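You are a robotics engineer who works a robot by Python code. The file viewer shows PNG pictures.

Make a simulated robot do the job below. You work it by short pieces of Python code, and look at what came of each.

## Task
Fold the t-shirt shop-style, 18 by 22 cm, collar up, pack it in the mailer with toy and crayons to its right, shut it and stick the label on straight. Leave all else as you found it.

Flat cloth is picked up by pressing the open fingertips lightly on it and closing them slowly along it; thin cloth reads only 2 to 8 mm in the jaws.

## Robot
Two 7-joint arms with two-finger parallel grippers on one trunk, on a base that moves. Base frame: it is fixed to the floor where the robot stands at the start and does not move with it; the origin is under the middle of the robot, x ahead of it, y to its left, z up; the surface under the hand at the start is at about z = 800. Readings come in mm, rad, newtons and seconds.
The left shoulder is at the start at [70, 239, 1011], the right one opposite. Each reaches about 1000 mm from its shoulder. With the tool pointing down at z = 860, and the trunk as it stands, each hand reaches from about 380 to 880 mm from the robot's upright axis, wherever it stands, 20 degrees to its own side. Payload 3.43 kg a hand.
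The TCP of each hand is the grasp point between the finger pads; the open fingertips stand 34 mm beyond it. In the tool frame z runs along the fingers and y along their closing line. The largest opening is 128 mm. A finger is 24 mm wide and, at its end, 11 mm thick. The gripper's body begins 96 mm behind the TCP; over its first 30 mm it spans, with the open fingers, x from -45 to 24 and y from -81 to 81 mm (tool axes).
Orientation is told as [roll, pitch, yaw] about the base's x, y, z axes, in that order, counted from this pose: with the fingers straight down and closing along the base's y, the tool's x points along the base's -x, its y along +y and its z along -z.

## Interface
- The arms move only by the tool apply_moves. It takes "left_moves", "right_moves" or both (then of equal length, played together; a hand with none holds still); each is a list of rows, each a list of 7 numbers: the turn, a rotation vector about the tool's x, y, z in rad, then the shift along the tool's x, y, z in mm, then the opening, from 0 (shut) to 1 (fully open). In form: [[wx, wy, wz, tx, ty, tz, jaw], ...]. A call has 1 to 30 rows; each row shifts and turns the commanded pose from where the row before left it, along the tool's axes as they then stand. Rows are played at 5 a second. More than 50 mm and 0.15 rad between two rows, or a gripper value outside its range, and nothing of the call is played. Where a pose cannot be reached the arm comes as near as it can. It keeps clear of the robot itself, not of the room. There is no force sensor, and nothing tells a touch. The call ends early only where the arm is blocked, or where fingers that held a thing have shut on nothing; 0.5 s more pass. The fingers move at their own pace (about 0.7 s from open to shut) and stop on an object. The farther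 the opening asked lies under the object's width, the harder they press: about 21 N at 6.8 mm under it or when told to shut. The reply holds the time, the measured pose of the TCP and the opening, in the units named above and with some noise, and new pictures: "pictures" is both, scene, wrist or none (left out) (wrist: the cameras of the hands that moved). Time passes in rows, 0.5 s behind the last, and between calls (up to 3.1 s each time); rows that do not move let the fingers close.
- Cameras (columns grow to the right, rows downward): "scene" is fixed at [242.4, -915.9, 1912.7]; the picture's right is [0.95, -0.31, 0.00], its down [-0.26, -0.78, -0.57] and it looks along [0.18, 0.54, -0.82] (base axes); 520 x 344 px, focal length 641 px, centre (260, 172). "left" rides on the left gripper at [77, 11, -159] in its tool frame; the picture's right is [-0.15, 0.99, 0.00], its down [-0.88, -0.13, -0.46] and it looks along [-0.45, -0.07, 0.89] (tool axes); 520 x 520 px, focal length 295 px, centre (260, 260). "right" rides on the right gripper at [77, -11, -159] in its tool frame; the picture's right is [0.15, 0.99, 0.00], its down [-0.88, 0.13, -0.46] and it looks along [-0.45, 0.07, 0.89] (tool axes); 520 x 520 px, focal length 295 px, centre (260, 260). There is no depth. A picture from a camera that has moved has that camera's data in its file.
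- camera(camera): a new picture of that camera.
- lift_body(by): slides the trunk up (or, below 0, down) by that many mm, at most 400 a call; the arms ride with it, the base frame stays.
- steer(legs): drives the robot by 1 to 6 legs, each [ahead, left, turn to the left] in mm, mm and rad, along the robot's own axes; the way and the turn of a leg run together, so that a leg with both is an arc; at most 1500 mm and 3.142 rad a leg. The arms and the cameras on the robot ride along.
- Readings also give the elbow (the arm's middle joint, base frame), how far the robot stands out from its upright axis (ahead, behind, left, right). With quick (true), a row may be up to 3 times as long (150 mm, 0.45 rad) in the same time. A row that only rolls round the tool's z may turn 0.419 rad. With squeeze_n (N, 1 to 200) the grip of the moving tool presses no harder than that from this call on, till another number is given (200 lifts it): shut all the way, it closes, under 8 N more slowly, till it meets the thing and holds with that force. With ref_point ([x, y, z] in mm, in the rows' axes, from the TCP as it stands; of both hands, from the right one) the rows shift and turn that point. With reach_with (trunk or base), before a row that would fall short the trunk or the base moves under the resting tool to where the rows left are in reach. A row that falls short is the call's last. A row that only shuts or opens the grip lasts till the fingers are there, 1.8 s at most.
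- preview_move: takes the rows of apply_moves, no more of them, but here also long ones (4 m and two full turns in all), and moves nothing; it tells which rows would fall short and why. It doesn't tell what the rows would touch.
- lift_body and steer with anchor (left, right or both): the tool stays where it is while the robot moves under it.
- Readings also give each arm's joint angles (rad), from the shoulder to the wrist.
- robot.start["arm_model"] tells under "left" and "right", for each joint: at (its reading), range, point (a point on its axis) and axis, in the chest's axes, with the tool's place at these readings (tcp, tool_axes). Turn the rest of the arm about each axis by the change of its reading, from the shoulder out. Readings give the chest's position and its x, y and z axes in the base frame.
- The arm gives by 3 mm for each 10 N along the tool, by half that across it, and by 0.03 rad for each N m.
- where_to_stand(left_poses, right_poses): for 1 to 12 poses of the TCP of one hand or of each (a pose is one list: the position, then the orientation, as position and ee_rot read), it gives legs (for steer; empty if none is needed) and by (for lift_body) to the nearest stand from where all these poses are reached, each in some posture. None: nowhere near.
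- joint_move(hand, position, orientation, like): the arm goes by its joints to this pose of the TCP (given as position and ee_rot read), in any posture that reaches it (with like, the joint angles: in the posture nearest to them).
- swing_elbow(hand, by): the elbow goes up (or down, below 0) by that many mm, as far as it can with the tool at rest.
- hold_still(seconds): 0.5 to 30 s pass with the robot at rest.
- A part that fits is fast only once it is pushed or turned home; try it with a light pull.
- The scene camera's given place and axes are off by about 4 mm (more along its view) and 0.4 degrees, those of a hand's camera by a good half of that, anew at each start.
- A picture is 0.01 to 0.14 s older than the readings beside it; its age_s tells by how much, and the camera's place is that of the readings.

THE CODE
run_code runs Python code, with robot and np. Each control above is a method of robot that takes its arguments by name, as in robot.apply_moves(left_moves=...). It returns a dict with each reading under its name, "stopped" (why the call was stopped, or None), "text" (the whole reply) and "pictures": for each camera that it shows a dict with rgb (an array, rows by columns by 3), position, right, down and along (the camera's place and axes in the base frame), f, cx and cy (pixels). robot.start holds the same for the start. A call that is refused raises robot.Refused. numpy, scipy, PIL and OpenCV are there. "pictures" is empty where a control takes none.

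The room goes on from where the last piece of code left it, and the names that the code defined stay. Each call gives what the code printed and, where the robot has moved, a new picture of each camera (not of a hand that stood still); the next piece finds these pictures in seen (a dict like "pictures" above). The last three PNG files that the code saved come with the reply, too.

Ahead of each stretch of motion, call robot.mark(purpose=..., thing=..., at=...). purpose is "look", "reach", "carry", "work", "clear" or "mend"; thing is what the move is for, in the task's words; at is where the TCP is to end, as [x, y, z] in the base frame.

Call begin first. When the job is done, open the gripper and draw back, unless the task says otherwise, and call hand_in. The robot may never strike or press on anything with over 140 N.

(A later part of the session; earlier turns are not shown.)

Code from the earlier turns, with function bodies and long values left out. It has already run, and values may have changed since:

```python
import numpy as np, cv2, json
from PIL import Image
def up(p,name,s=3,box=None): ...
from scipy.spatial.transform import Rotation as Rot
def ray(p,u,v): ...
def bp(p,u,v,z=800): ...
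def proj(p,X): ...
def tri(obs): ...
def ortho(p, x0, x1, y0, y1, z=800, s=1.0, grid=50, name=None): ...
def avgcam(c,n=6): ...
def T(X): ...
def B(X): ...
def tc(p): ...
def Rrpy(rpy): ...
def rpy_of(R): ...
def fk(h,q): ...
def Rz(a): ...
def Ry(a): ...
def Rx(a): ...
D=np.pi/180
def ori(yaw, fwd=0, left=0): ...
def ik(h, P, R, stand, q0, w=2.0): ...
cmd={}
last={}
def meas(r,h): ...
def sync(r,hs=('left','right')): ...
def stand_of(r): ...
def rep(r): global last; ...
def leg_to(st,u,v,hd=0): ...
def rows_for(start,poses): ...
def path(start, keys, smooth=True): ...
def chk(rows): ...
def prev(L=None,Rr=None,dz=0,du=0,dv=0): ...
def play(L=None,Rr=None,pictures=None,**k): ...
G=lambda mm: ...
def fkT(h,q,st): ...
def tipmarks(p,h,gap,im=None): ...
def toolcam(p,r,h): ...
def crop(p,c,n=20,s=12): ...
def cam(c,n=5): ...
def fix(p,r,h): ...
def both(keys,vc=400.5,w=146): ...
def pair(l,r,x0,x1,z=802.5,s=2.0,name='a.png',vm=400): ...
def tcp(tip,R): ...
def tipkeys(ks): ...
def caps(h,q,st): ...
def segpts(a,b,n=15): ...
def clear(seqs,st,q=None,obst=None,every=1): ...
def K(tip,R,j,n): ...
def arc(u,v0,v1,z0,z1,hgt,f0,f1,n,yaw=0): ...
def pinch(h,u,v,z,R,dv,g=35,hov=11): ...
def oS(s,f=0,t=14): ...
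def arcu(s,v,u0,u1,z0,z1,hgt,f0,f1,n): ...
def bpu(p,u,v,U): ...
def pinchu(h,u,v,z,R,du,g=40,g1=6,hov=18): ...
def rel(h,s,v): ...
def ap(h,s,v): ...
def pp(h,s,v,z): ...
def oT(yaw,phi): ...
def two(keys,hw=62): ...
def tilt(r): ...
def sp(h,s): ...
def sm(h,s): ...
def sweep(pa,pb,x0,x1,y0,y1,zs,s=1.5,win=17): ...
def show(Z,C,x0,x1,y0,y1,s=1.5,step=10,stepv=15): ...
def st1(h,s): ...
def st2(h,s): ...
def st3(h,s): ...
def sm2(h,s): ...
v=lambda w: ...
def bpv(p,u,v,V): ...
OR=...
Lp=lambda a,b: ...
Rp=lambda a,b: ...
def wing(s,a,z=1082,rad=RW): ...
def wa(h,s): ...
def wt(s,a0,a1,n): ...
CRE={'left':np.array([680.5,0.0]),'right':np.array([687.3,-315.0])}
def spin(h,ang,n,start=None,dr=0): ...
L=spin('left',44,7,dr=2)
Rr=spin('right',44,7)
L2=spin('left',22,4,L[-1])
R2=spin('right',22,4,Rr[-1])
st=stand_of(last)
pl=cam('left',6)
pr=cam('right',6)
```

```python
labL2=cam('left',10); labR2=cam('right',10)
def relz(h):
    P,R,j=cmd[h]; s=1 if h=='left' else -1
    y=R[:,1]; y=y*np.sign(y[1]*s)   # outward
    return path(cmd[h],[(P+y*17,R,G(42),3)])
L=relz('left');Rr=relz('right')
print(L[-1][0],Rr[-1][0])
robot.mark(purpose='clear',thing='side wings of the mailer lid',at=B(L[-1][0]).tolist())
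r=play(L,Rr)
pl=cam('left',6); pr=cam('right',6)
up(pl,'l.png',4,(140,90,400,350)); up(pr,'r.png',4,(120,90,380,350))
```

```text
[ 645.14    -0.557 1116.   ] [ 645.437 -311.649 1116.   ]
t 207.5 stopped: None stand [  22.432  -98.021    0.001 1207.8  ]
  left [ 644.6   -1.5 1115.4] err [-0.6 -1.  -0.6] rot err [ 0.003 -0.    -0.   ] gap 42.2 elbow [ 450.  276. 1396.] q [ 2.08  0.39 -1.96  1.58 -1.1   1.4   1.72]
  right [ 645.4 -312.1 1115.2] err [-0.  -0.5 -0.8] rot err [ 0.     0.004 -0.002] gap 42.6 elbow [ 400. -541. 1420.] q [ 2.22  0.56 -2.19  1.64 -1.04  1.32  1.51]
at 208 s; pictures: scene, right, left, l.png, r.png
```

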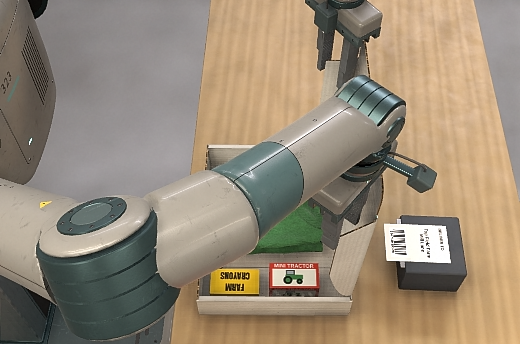

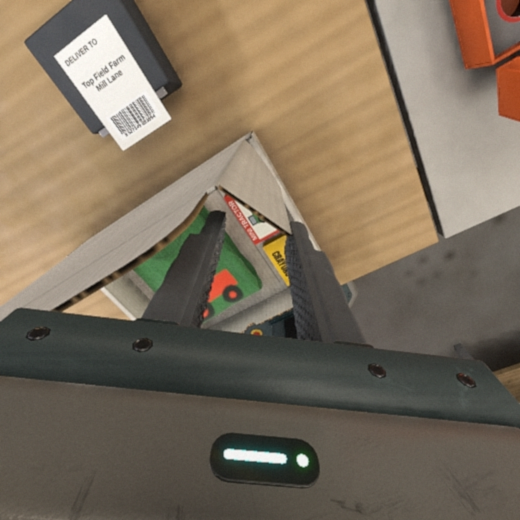

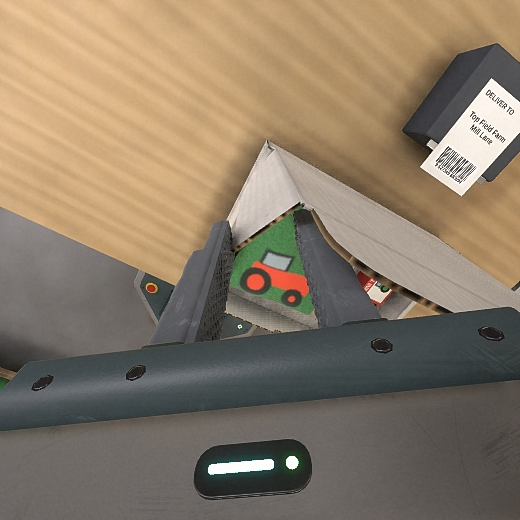

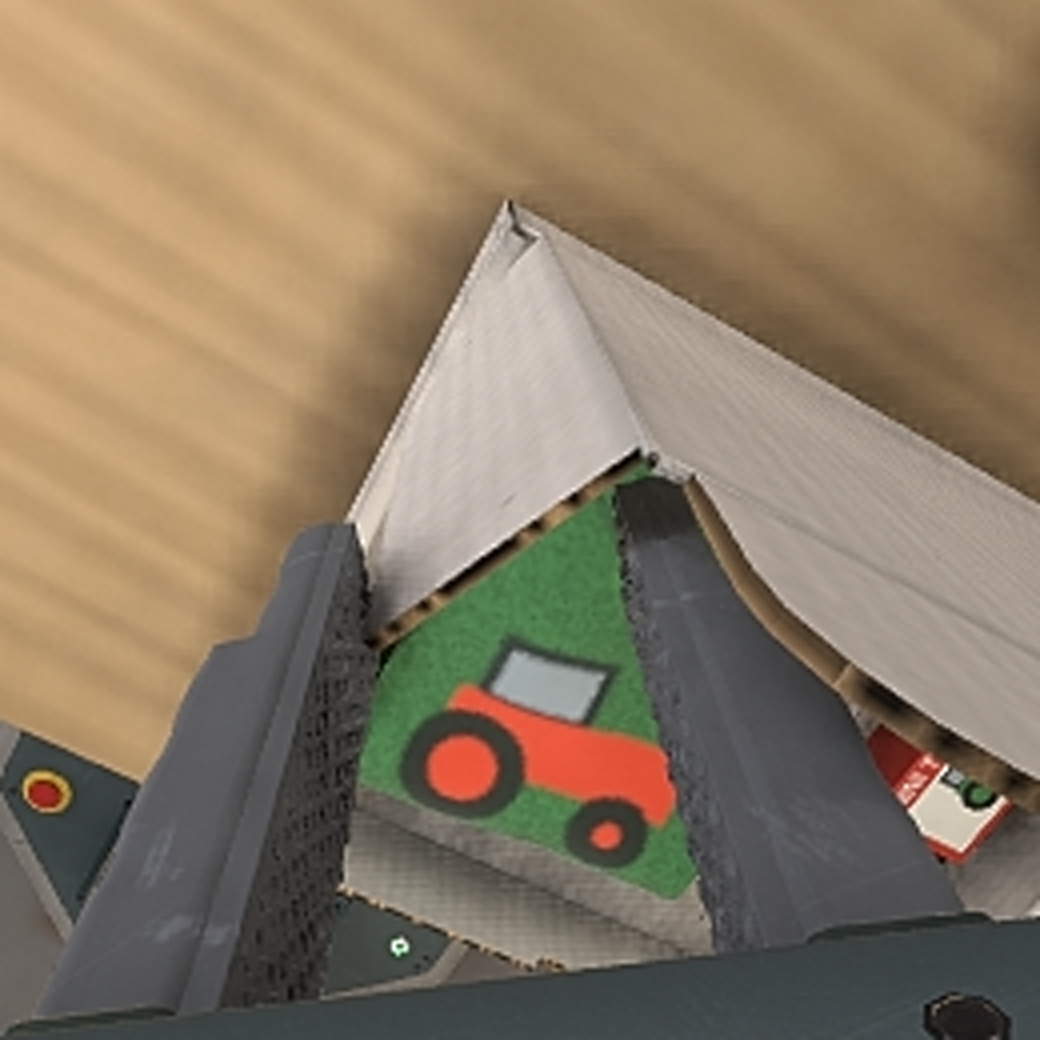

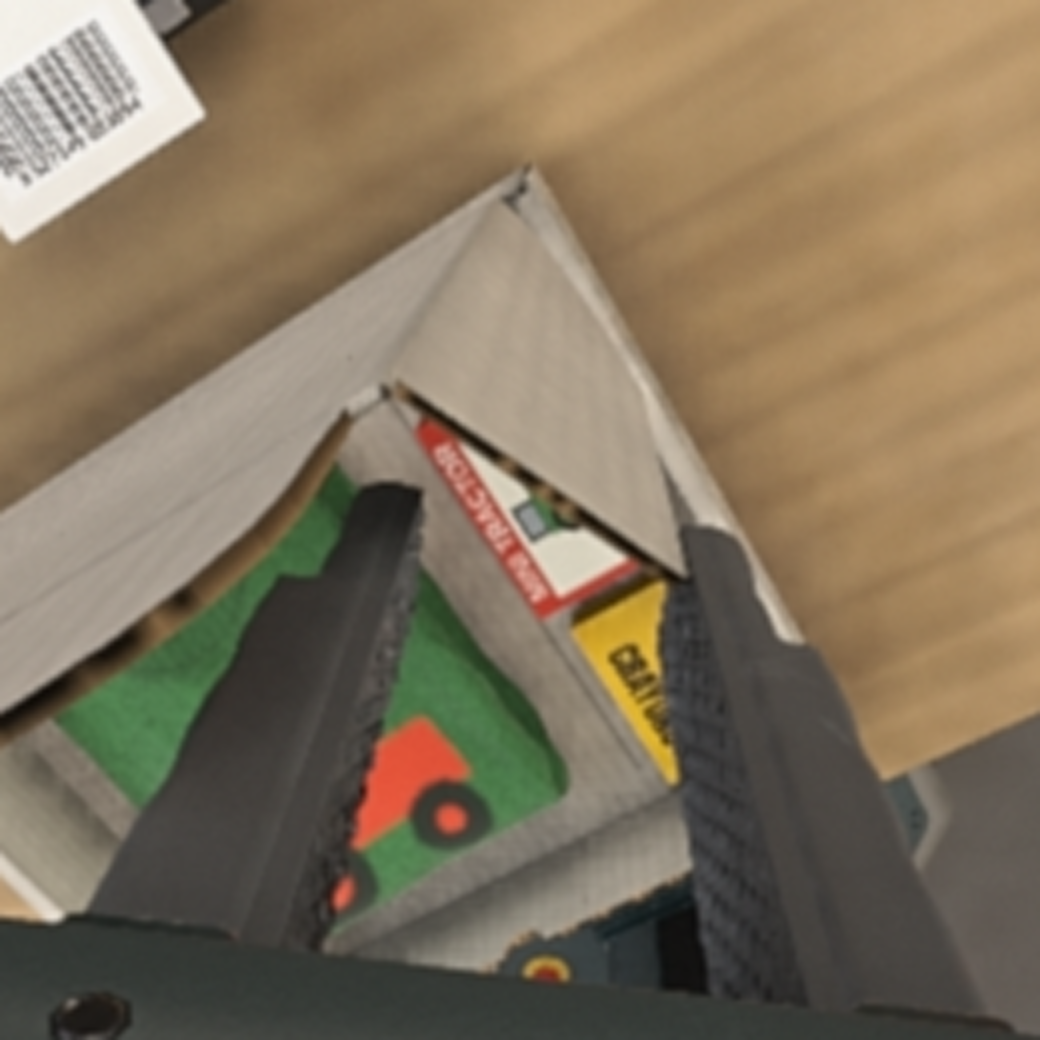

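```python
for p,a,b in ((pl,(140+642/4,90+452/4),(140+368/4,90+645/4)),(pr,(120+398/4,90+385/4),(120+685/4,90+578/4))):
    for z in (1100,1104,1110):
        A=bp(p,*a,1128);Bq=bp(p,*b,z);d=Bq-A
        print(A.round(1),Bq.round(1),np.hypot(*d[:2]).round(1),np.degrees(np.arctan2(-d[0],abs(d[1]))).round(1))
for h in ('left','right'):
    P,R=meas(last,h)[:2]; s=1 if h=='left' else -1
    y=R[:,1]*np.sign(R[1,1]*s); x=R[:,0]
    print(h,[ (P+y*21.2+x*k).round(1) for k in (12,-12)])
up(pl,'l.png',10,(205,205,285,285)); up(pr,'r.png',10,(250,195,330,275))
```

```text
[ 682.5   -0.  1128. ] [ 628.   14. 1100.] 56.2 75.5
[ 682.5   -0.  1128. ] [ 629.9   14.6 1104. ] 54.6 74.5
[ 682.5   -0.  1128. ] [ 632.7   15.4 1110. ] 52.2 72.8
[ 691.3 -319.9 1128. ] [ 639.4 -336.  1100. ] 54.4 72.7
[ 691.3 -319.9 1128. ] [ 641.  -336.4 1104. ] 52.9 71.8
[ 691.3 -319.9 1128. ] [ 643.5 -337.1 1110. ] 50.8 70.2
left [array([ 641. ,   22.6, 1115.5]), array([ 622.1,    7.8, 1115.4])]
right [array([ 641.8, -336.2, 1115.2]), array([ 622.9, -321.4, 1115.3])]
at 208 s; pictures: l.png, r.png
```

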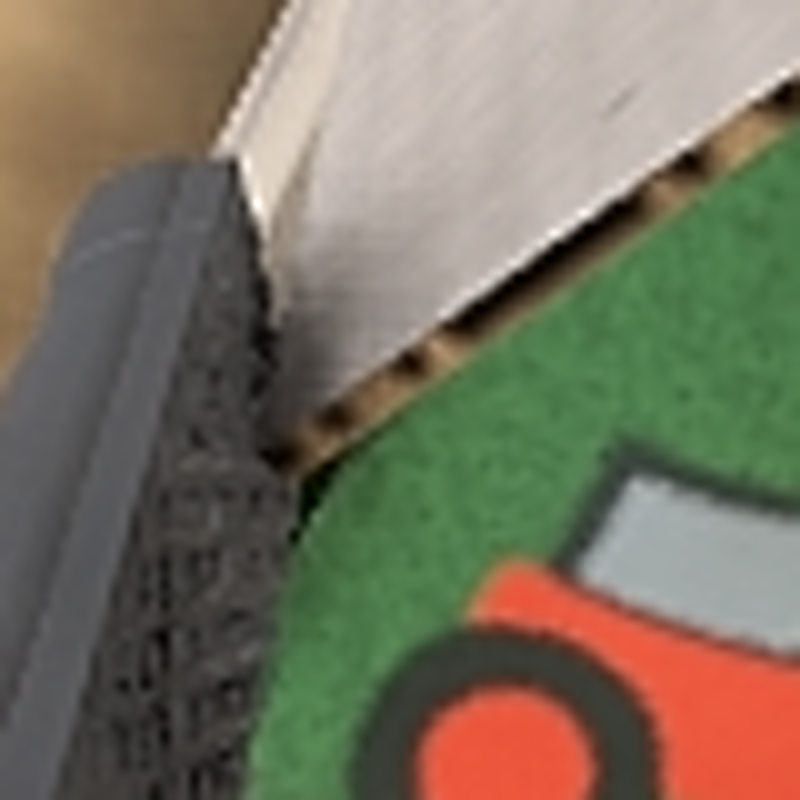

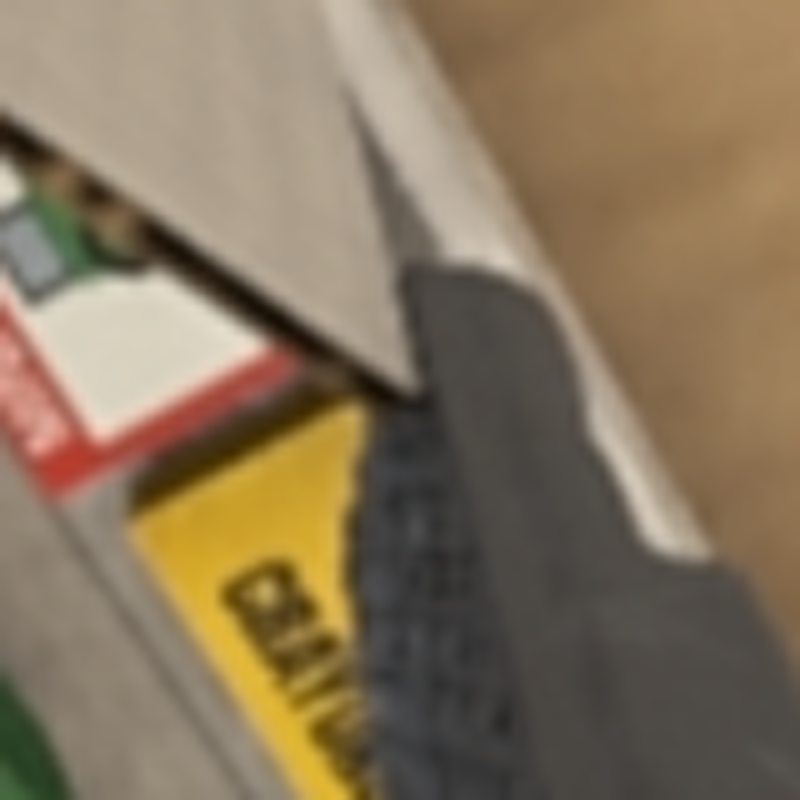

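```python
ps=cam('scene',14)
up(ps,'s.png',8,(295,190,405,320))
up(pl,'l.png',10,(215,130,315,260)); up(pr,'r.png',10,(205,120,305,250))
```

```text
at 208 s; pictures: s.png, l.png, r.png
```

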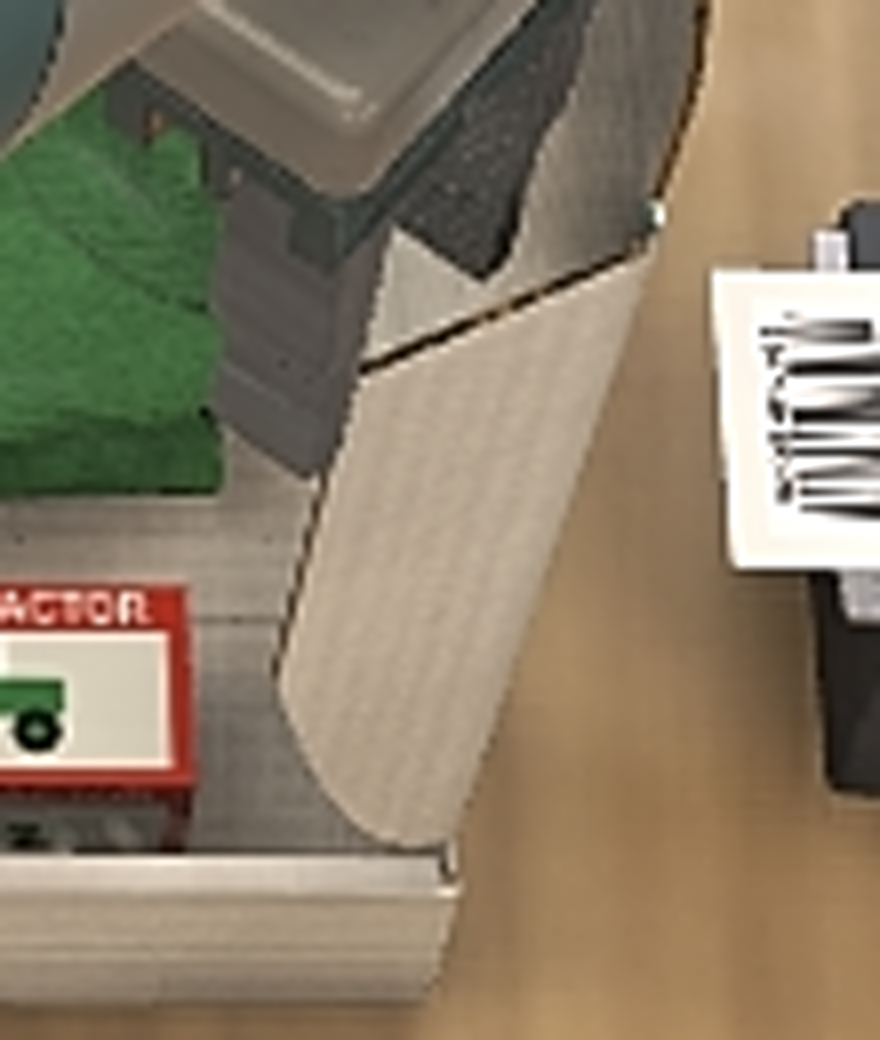

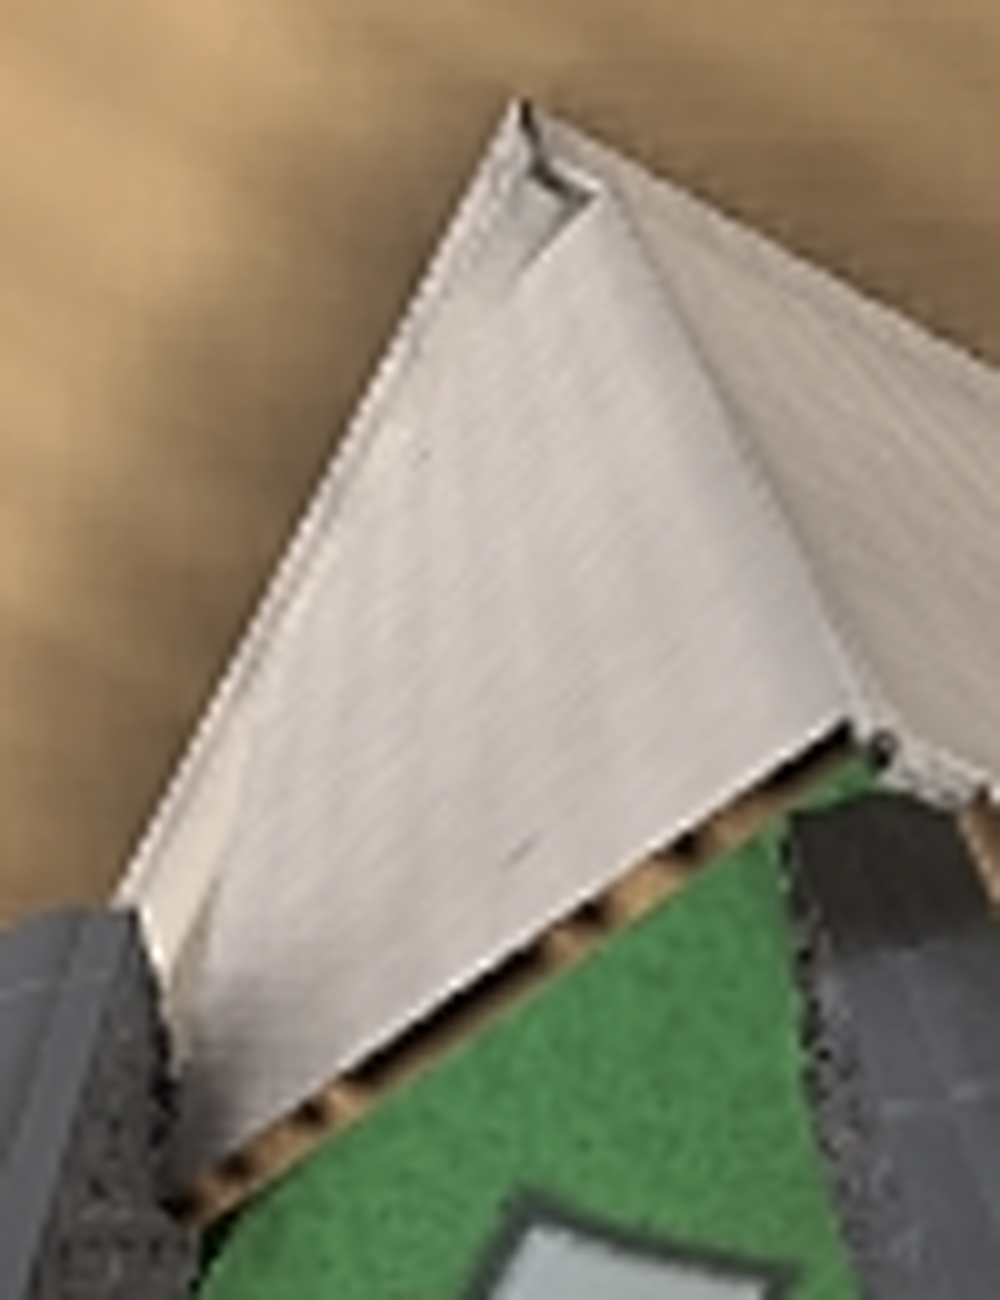

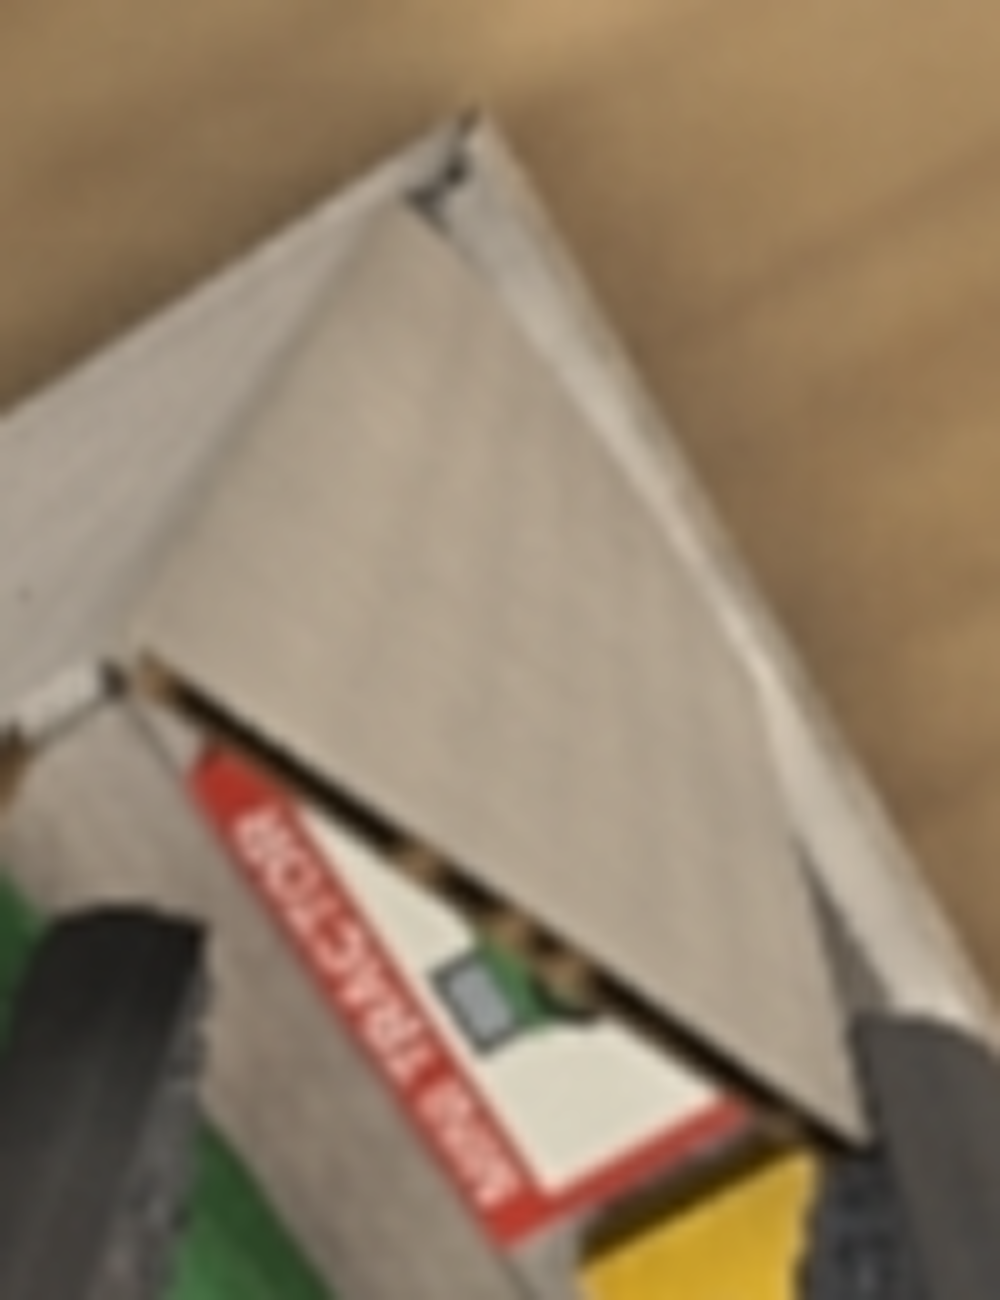

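```python
YB=1.2
def UC(v): return 682.0+(0-v)*np.tan(YB*D)   # lid mid-plane
def fingerpts(P,R,j,th=24):
    g=j*128/2;out=[]
    for s in (1,-1):
        for x in (-12,0,12):
            for t,zz in ((0,34),(11,34),(0,10),(18,10),(0,-30),(th,-30),(0,-70),(th+6,-70)):
                out.append(P+R@np.array([x,s*(g+t),zz]))
    return np.array(out)
def dlid(pts,top=1188,v0=-318,v1=1):
    du=np.abs(pts[:,0]-UC(pts[:,1]))-1.5
    dv=np.maximum(0,np.maximum(pts[:,1]-v1,v0-pts[:,1]));dz=np.maximum(0,pts[:,2]-top)
    return np.sqrt(np.maximum(du,0)**2+dv**2+dz**2).min()
VC={'left':0.0,'right':-317.5}
def over(h):
    s=1 if h=='left' else -1
    P,R,j=cmd[h]; y=R[:,1]*np.sign(R[1,1]*s); vc=VC[h]
    return path(cmd[h],[(P+y*5+[-2,0,30],R,G(50),2),(P+y*10+[-2,0,60],R,G(50),2),
        ([UC(vc)-32,vc+s*38,1180],ori(s*243+YB),G(50),3),([UC(vc)-22,vc+s*52,1170],ori(s*270+YB),G(50),4)])
L=over('left');Rr=over('right')
print([round(dlid(fingerpts(*k))) for k in L],[round(dlid(fingerpts(*k))) for k in Rr])
prev(L,Rr); q=clear({'left':L,'right':Rr},stand_of(last),obst=OR,every=5);print(q)
```

```text
[0, 1, 7, 8, 1, 3, 7, 18, 28, 35, 40] [5, 6, 10, 13, 6, 3, 7, 17, 27, 35, 39]
{'left_moves': (11, (np.float64(18.3), np.float64(0.152))), 'right_moves': (11, (np.float64(18.3), np.float64(0.138)))} every row is in reach
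0 arms 154.0 ('body', 'body') obst 274.0 ('right', 'body') ik [0. 0.] elb [ 449.  277. 1400.] [ 399. -541. 1425.]
5 arms 237.0 ('body', 'body') obst 281.0 ('right', 'fing') ik [0. 0.] elb [ 429.  288. 1427.] [ 380. -546. 1445.]
10 arms 316.0 ('motor', 'motor') obst 262.0 ('right', 'fing') ik [0. 0.] elb [ 422.  290. 1437.] [ 378. -540. 1452.]
{'left': array([ 2.213,  0.412, -2.103,  1.483, -0.962,  1.423,  2.455]), 'right': array([ 2.328,  0.553, -2.344,  1.486, -0.904,  1.373,  2.161])}
at 208 s; pictures: scene
```

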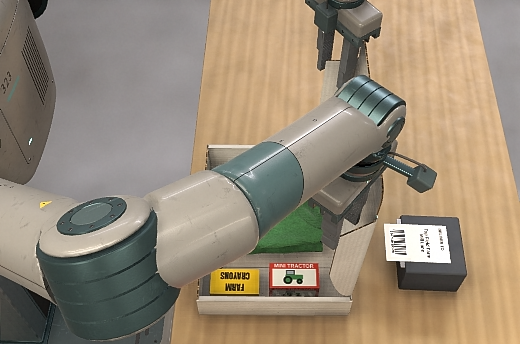

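```python
def over(h):
    s=1 if h=='left' else -1
    P,R,j=cmd[h]; y=R[:,1]*np.sign(R[1,1]*s); vc=VC[h]
    return path(cmd[h],[(P+y*5+[-3,0,30],R,G(48),2),(P+y*12+[-3,0,60],R,G(48),2),
        ([UC(vc)-40,vc+s*42,1180],ori(s*240+YB),G(48),3),([UC(vc)-22,vc+s*52,1170],ori(s*270+YB),G(50),4)])
L=over('left');Rr=over('right')
print([round(dlid(fingerpts(*k))) for k in L],[round(dlid(fingerpts(*k))) for k in Rr])
prev(L,Rr)
robot.mark(purpose='reach',thing='side wings of the mailer lid',at=B(L[-1][0]).tolist())
r=play(L,Rr)
pl=cam('left',6); pr=cam('right',6); ps=cam('scene',8)
up(pl,'l.png',3,(90,40,430,380)); up(pr,'r.png',3,(90,40,430,380))
```

```text
[1, 3, 8, 11, 6, 10, 13, 18, 27, 35, 40] [6, 8, 13, 16, 11, 12, 13, 18, 26, 34, 39]
{'left_moves': (11, (np.float64(18.5), np.float64(0.135))), 'right_moves': (11, (np.float64(18.5), np.float64(0.131)))} every row is in reach
t 210.4 stopped: None stand [  22.466  -98.115    0.001 1207.5  ]
  left [ 659.7   51.7 1169.4] err [-0.3 -0.3 -0.6] rot err [-0.003  0.002  0.   ] gap 48.3 elbow [ 416.  292. 1439.] q [ 2.22  0.42 -2.1   1.5  -0.96  1.42  2.46]
  right [ 666.5 -370.7 1169.5] err [-0.1 -1.2 -0.5] rot err [-0.     0.005 -0.003] gap 50.6 elbow [ 381. -560. 1428.] q [ 2.26  0.61 -2.19  1.49 -1.    1.46  2.23]
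at 210 s; pictures: scene, right, left, l.png, r.png
```

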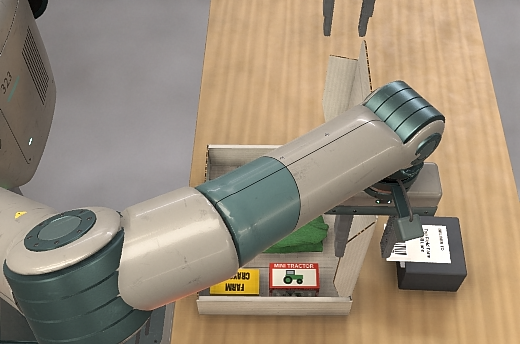

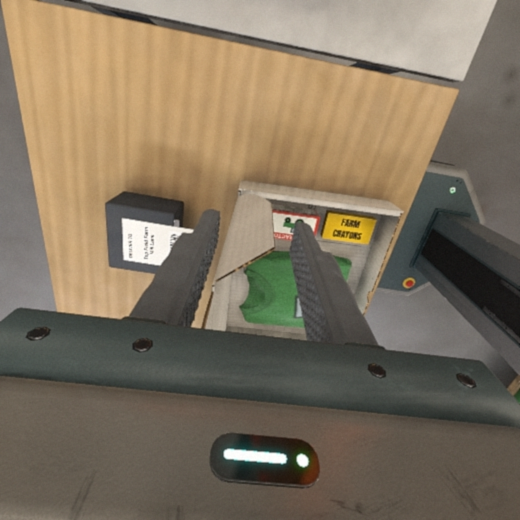

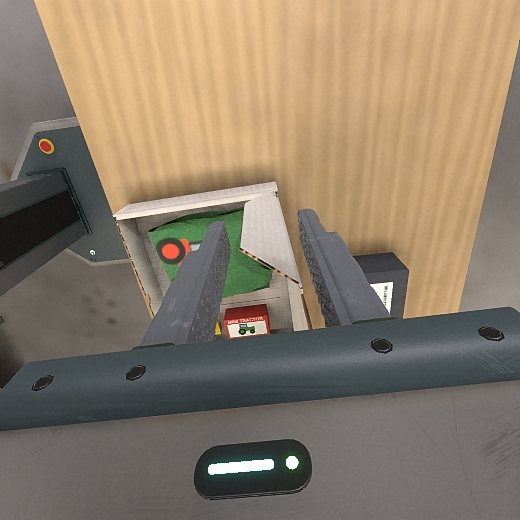

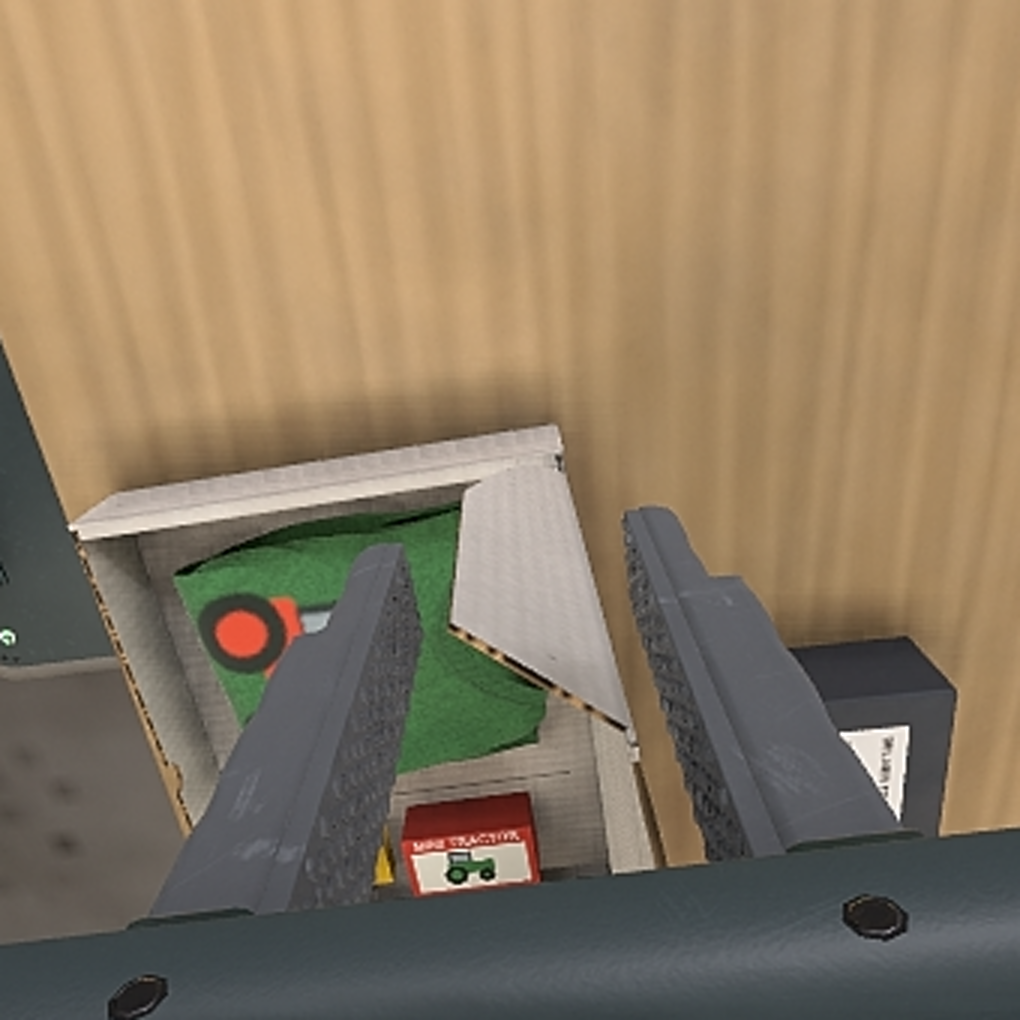

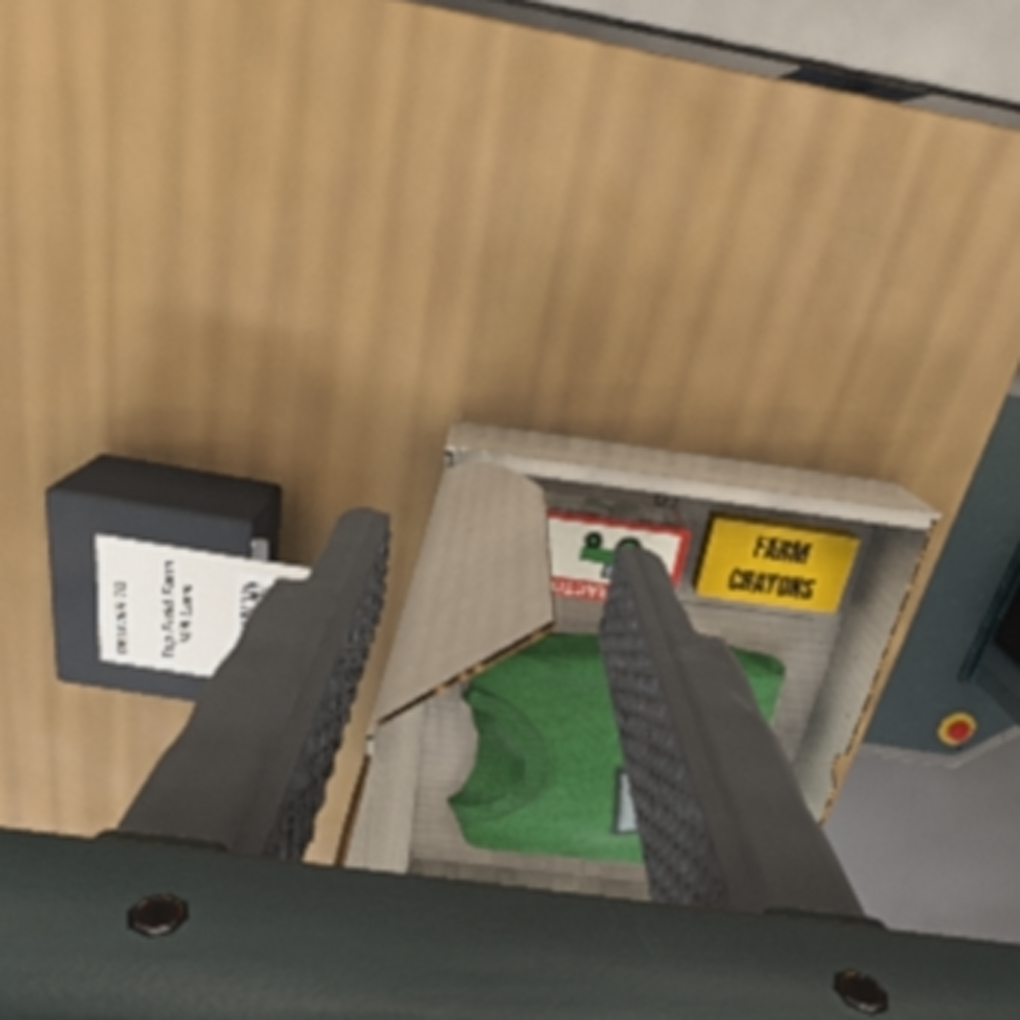

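```python
def px(x,y,s=3,o=(90,40)): return (o[0]+x/s,o[1]+y/s)
for p,a,b in ((pl,px(628,730),px(451,627)),(pr,px(378,724),px(553,624))):
    for z in (1100,1104,1108):
        A=bp(p,*a,1127);Bq=bp(p,*b,z);d=Bq-A
        print(A.round(1),Bq.round(1),np.hypot(*d[:2]).round(1),np.degrees(np.arctan2(-d[0],abs(d[1]))).round(1))
print('near-left',bp(pl,*px(70,527),864).round(1),'far-left',bp(pl,*px(562,450),864).round(1))
print('near-right',bp(pr,*px(942,516),864).round(1),'far-right',bp(pr,*px(446,447),864).round(1))
print('notch',tri([(pl,*px(177,772)),(pr,*px(838,775))]))
up(ps,'s.png',5,(290,20,420,320))
```

```text
[ 681.7    0.7 1127. ] [ 635.9   24.4 1100. ] 51.6 62.7
[ 681.7    0.7 1127. ] [ 636.4   26.2 1104. ] 52.0 60.6
[ 681.7    0.7 1127. ] [ 636.9   28.1 1108. ] 52.5 58.6
[ 690.6 -321.9 1127. ] [ 646.7 -346.1 1100. ] 50.1 61.2
[ 690.6 -321.9 1127. ] [ 647.2 -347.9 1104. ] 50.6 59.1
[ 690.6 -321.9 1127. ] [ 647.8 -349.6 1108. ] 51.1 57.1
near-left [406.3   2.6 864. ] far-left [678.5  10.8 864. ]
near-right [ 418.1 -338.8  864. ] far-right [ 689.7 -332.   864. ]
notch (array([ 414.985, -164.163,  860.125]), [array([ 0.3, -0.1]), array([0.3, 0.1])])
at 210 s; pictures: s.png
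```

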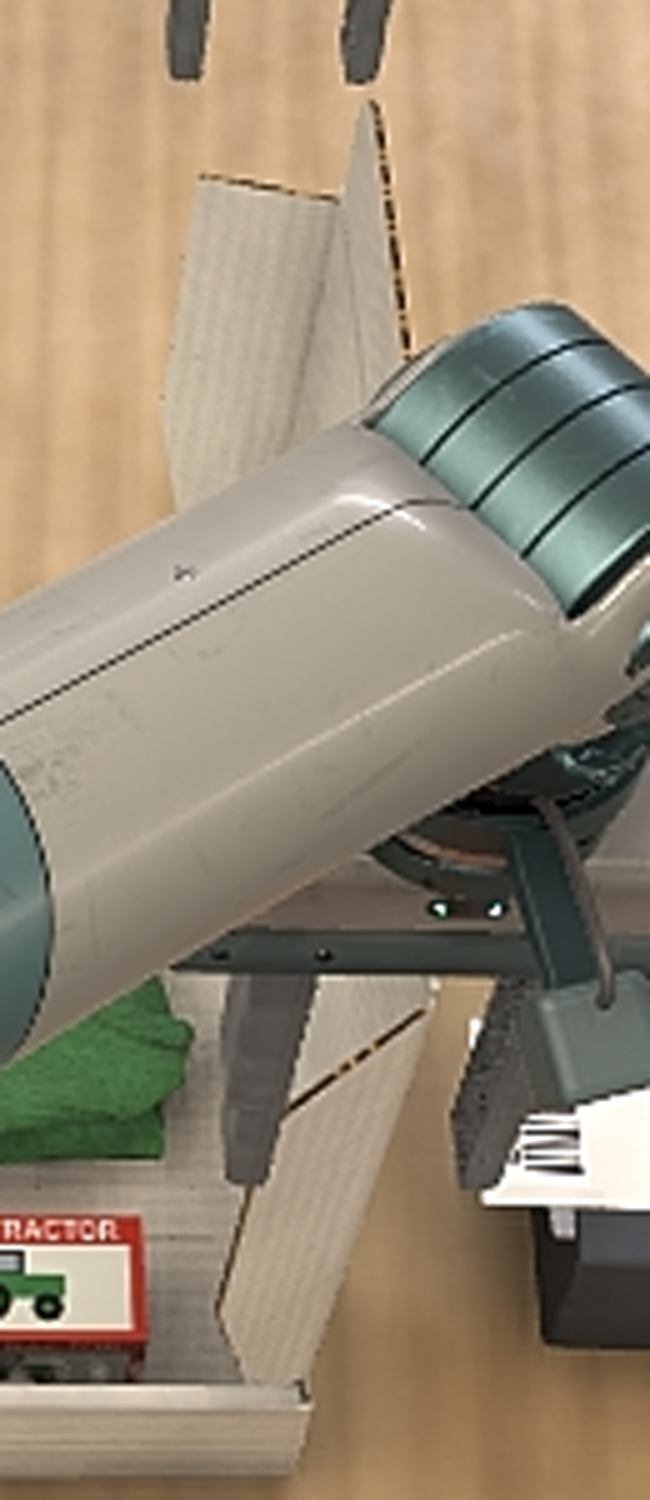

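```python
YB=1.6
CRE={'left':np.array([682.0,-0.5]),'right':np.array([690.5,-320.0])}
def pk(h,xc,yc,ztip,back=2.5):
    s=1 if h=='left' else -1
    ex=Rz(YB*D)@np.array([-1.,0,0]); ey=Rz(YB*D)@np.array([0,-s,0.])
    return (np.array([*CRE[h],ztip+34])+ex*(xc-back)/2+ey*(yc-12),ori(s*270+YB),G(xc+back))
def arc(a,r=37): return (r*np.sin(a*D)-1.5*np.cos(a*D),-r*np.cos(a*D)-1.5*np.sin(a*D))
def pinch(h):
    ks=[(*pk(h,38,-37,1100),2),(*pk(h,37,-30,1079),2),(*pk(h,37,-2,1078),3),(*pk(h,*arc(120),1078),2),(*pk(h,*arc(140),1078),2),(*pk(h,*arc(153),1078),2),(None,None,None,1)]
    return path(cmd[h],ks)
L=pinch('left');Rr=pinch('right');prev(L,Rr)
clear({'left':L,'right':Rr},stand_of(last),obst=OR,every=6)
print([round(k[2]*128,1) for k in L])
robot.mark(purpose='work',thing='side wings of the mailer lid',at=B(L[-1][0]).tolist())
r=play(L,Rr)
pl=cam('left',6); pr=cam('right',6)
up(pl,'l.png',4,(140,90,400,350)); up(pr,'r.png',4,(120,90,380,350))
```

```text
{'left_moves': (14, (np.float64(20.3), np.float64(0.003))), 'right_moves': (14, (np.float64(20.7), np.float64(0.003)))} every row is in reach
0 arms 314.0 ('motor', 'motor') obst 261.0 ('right', 'fing') ik [0. 0.] elb [ 427.  290. 1429.] [ 392. -557. 1418.]
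6 arms 242.0 ('motor', 'motor') obst 259.0 ('right', 'upper') ik [0. 0.] elb [ 446.  263. 1415.] [ 411. -539. 1408.]
12 arms 173.0 ('motor', 'motor') obst 265.0 ('right', 'upper') ik [0. 0.] elb [ 458.  230. 1411.] [ 426. -512. 1409.]
13 arms 173.0 ('motor', 'motor') obst 265.0 ('right', 'upper') ik [0. 0.] elb [ 458.  230. 1411.] [ 426. -512. 1409.]
[np.float64(45.2), np.float64(40.5), np.float64(40.0), np.float64(39.5), np.float64(39.5), np.float64(39.5), np.float64(39.5), np.float64(37.4), np.float64(35.3), np.float64(31.4), np.float64(27.4), np.float64(24.0), np.float64(20.6), np.float64(20.6)]
t 213.5 stopped: stopped in row 14 (left hand): the arm was blocked; the commanded pose is now the measured one stand [  22.654  -98.047    0.001 1208.   ]
  left [ 675.2    7.  1112.1] err [ 0.4 28.   0.1] rot err [0.011 0.011 0.076] gap 20.2 elbow [ 448.  251. 1414.] q [ 2.13  0.32 -2.12  1.46 -0.99  1.34  2.59]
  right [ 683.1 -329.1 1111.8] err [  0.9 -29.2  -0.2] rot err [-0.01   0.009 -0.08 ] gap 20.8 elbow [ 419. -536. 1397.] q [ 2.13  0.55 -2.13  1.49 -1.08  1.4   2.39]
t: 213.5
left_position: [637.2, -223.4, 1112.1]
left_ee_rot: [-0.01, 0.012, -1.815]
left_finger_gap: 20.2
left_joint angles: [2.129, 0.321, -2.119, 1.457, -0.988, 1.342, 2.588]
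left_elbow: [507.0, 83.0, 1414.0]
right_position: [530.1, -542.1, 1111.8]
right_ee_rot: [0.009, 0.01, 1.171]
right_finger_gap: 20.8
right_joint angles: [2.135, 0.548, -2.135, 1.494, -1.075, 1.4, 2.388]
right_elbow: [211.0, -647.0, 1397.0]
left joints allow a turn about the tool's z of: [5.585, -0.698]
right joints allow a turn about the tool's z of: [0.698, -5.411]
trunk travel left (down, up): [-689.0, 251.0]
robot x,
at 214 s; pictures: scene, right, left, l.png, r.png
```

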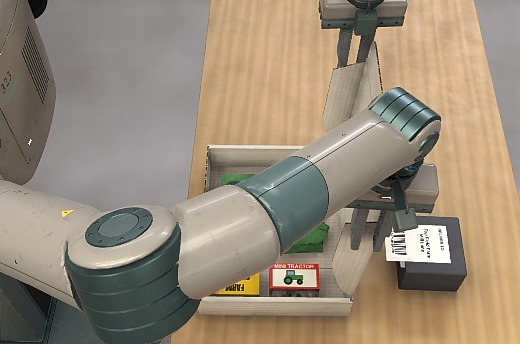

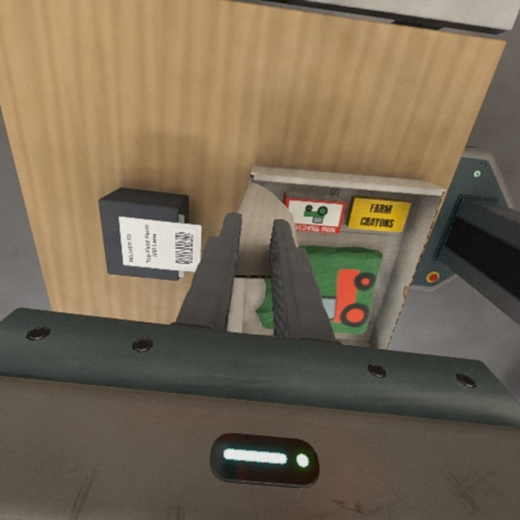

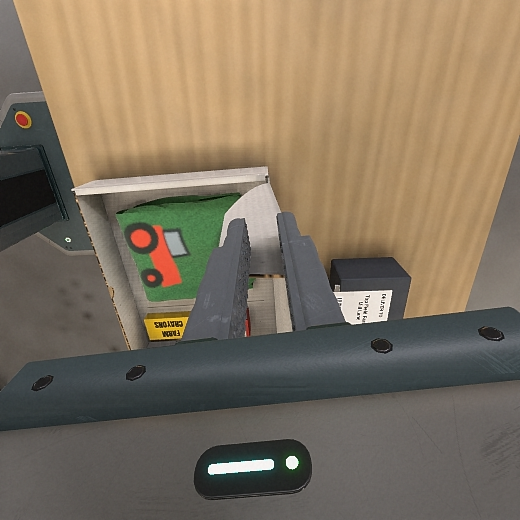

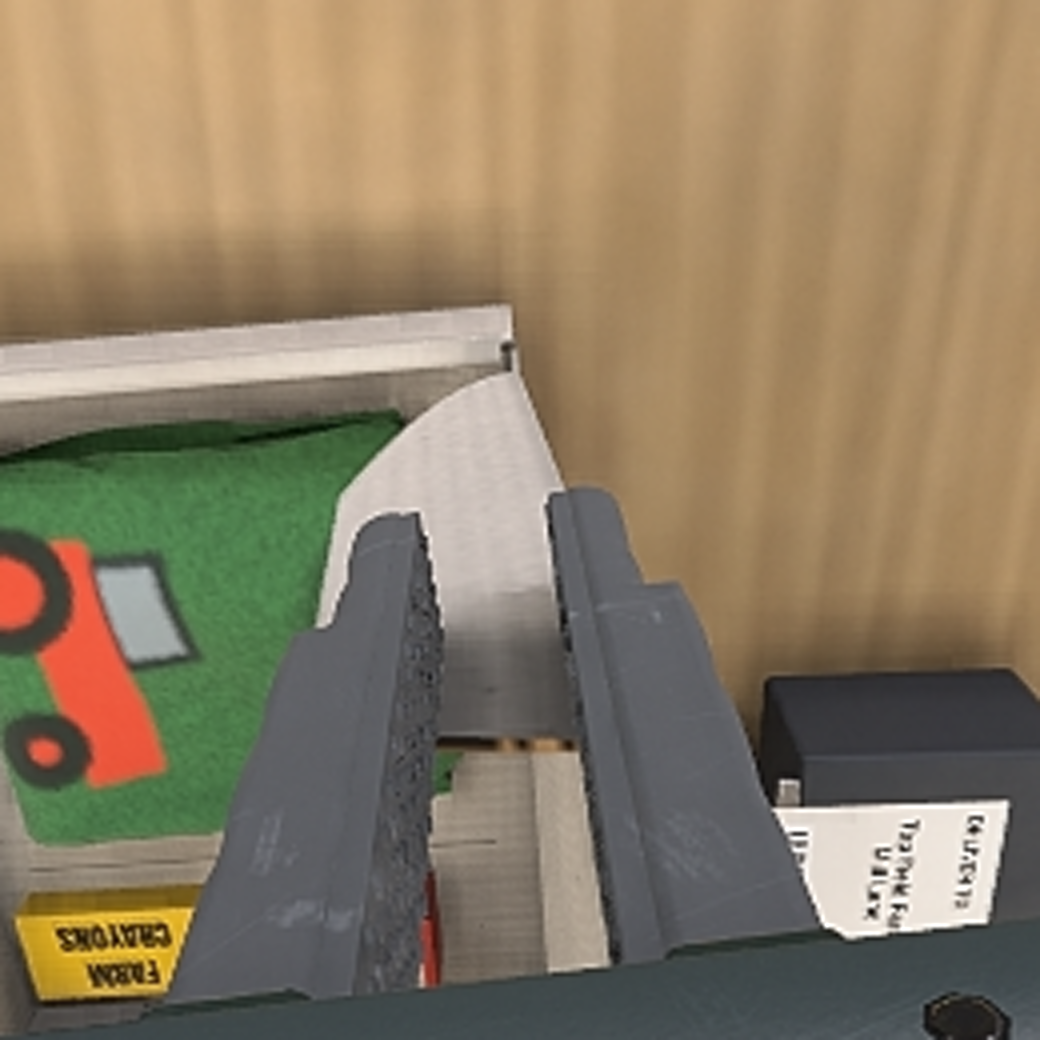

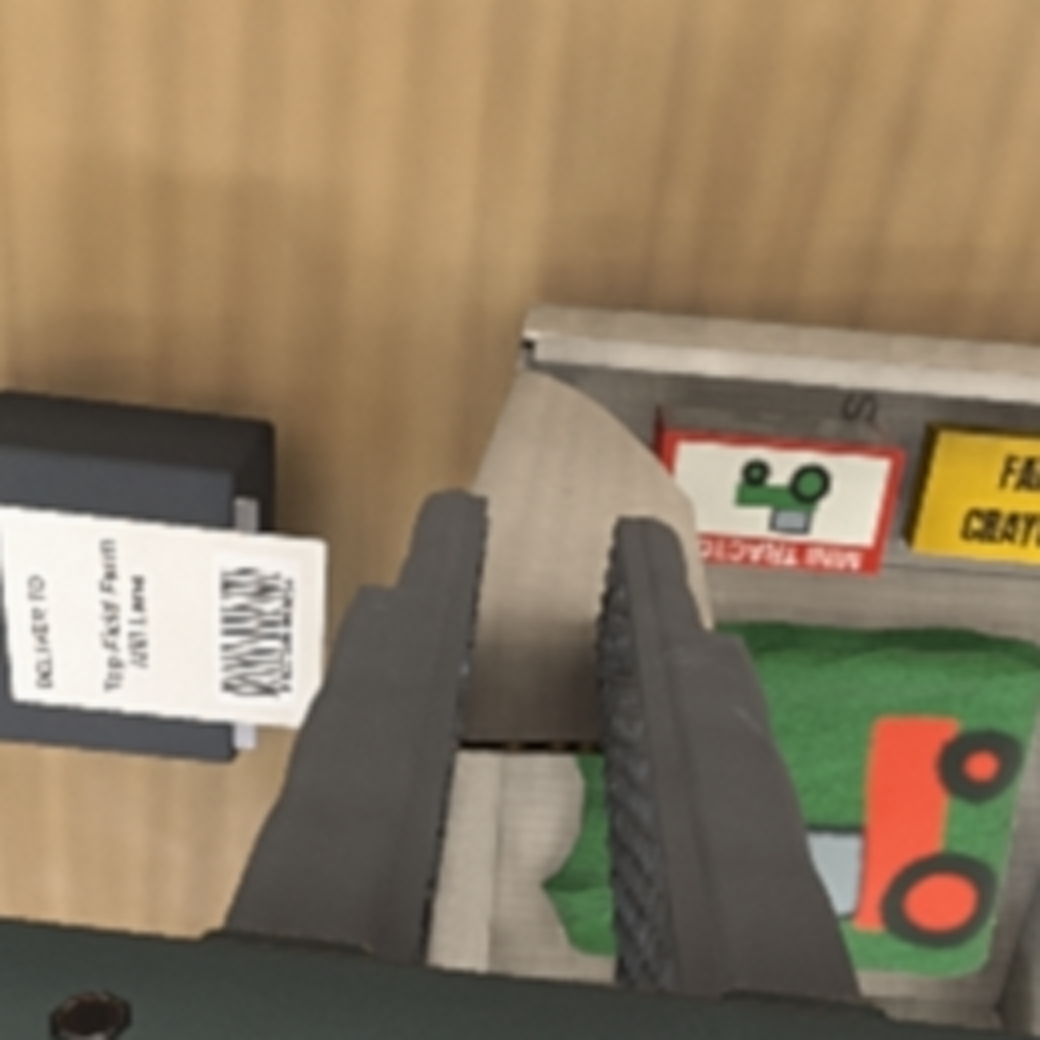

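```python
r=last
print(r['text'][600:1800])
ps=cam('scene',10)
print('near-left',bp(pl,74,188.5,864).round(1),'far-left',bp(pl,140+515/4,90+338/4,864).round(1))
print('near-right',bp(pr,447,190,864).round(1),'far-right',bp(pr,120+521/4,90+336/4,864).round(1))
for h in cmd: print(h,cmd[h][0].round(1),np.round(cmd[h][2]*128,1))
im=cv2.resize(ps['rgb'][0:130,300:420],None,fx=8,fy=8,interpolation=cv2.INTER_CUBIC)
for v in (-7,-20,-60,-120):
    for z in (1130,1188):
        x,y=(proj(ps,[682-v*0.028,v,z])-[300,0])*8; cv2.circle(im,(int(x),int(y)),3,(255,0,0),-1)
Image.fromarray(im).save('s.png')
up(ps,'s2.png',8,(310,180,430,320))
```

```text
y, heading: [-16.7, -96.0, -0.348]
stands out: [730.0, 300.0, 430.0, 530.0]
chest position: [-12.1, -99.9, 1208.0]
chest axes: [[0.9405, -0.3398, -0.0045], [0.3398, 0.9405, 0.0005], [0.0041, -0.002, 1.0]]
stopped in row 14 (left hand): the arm was blocked; the commanded pose is now the measured one
near-left [410.    3.3 864. ] far-left [680.7   8.4 864. ]
near-right [ 417.8 -339.1  864. ] far-right [ 690.9 -331.8  864. ]
left [ 675.2    7.  1112.1] 20.6
right [ 683.1 -329.1 1111.8] 20.6
at 214 s; pictures: s.png, s2.png
```

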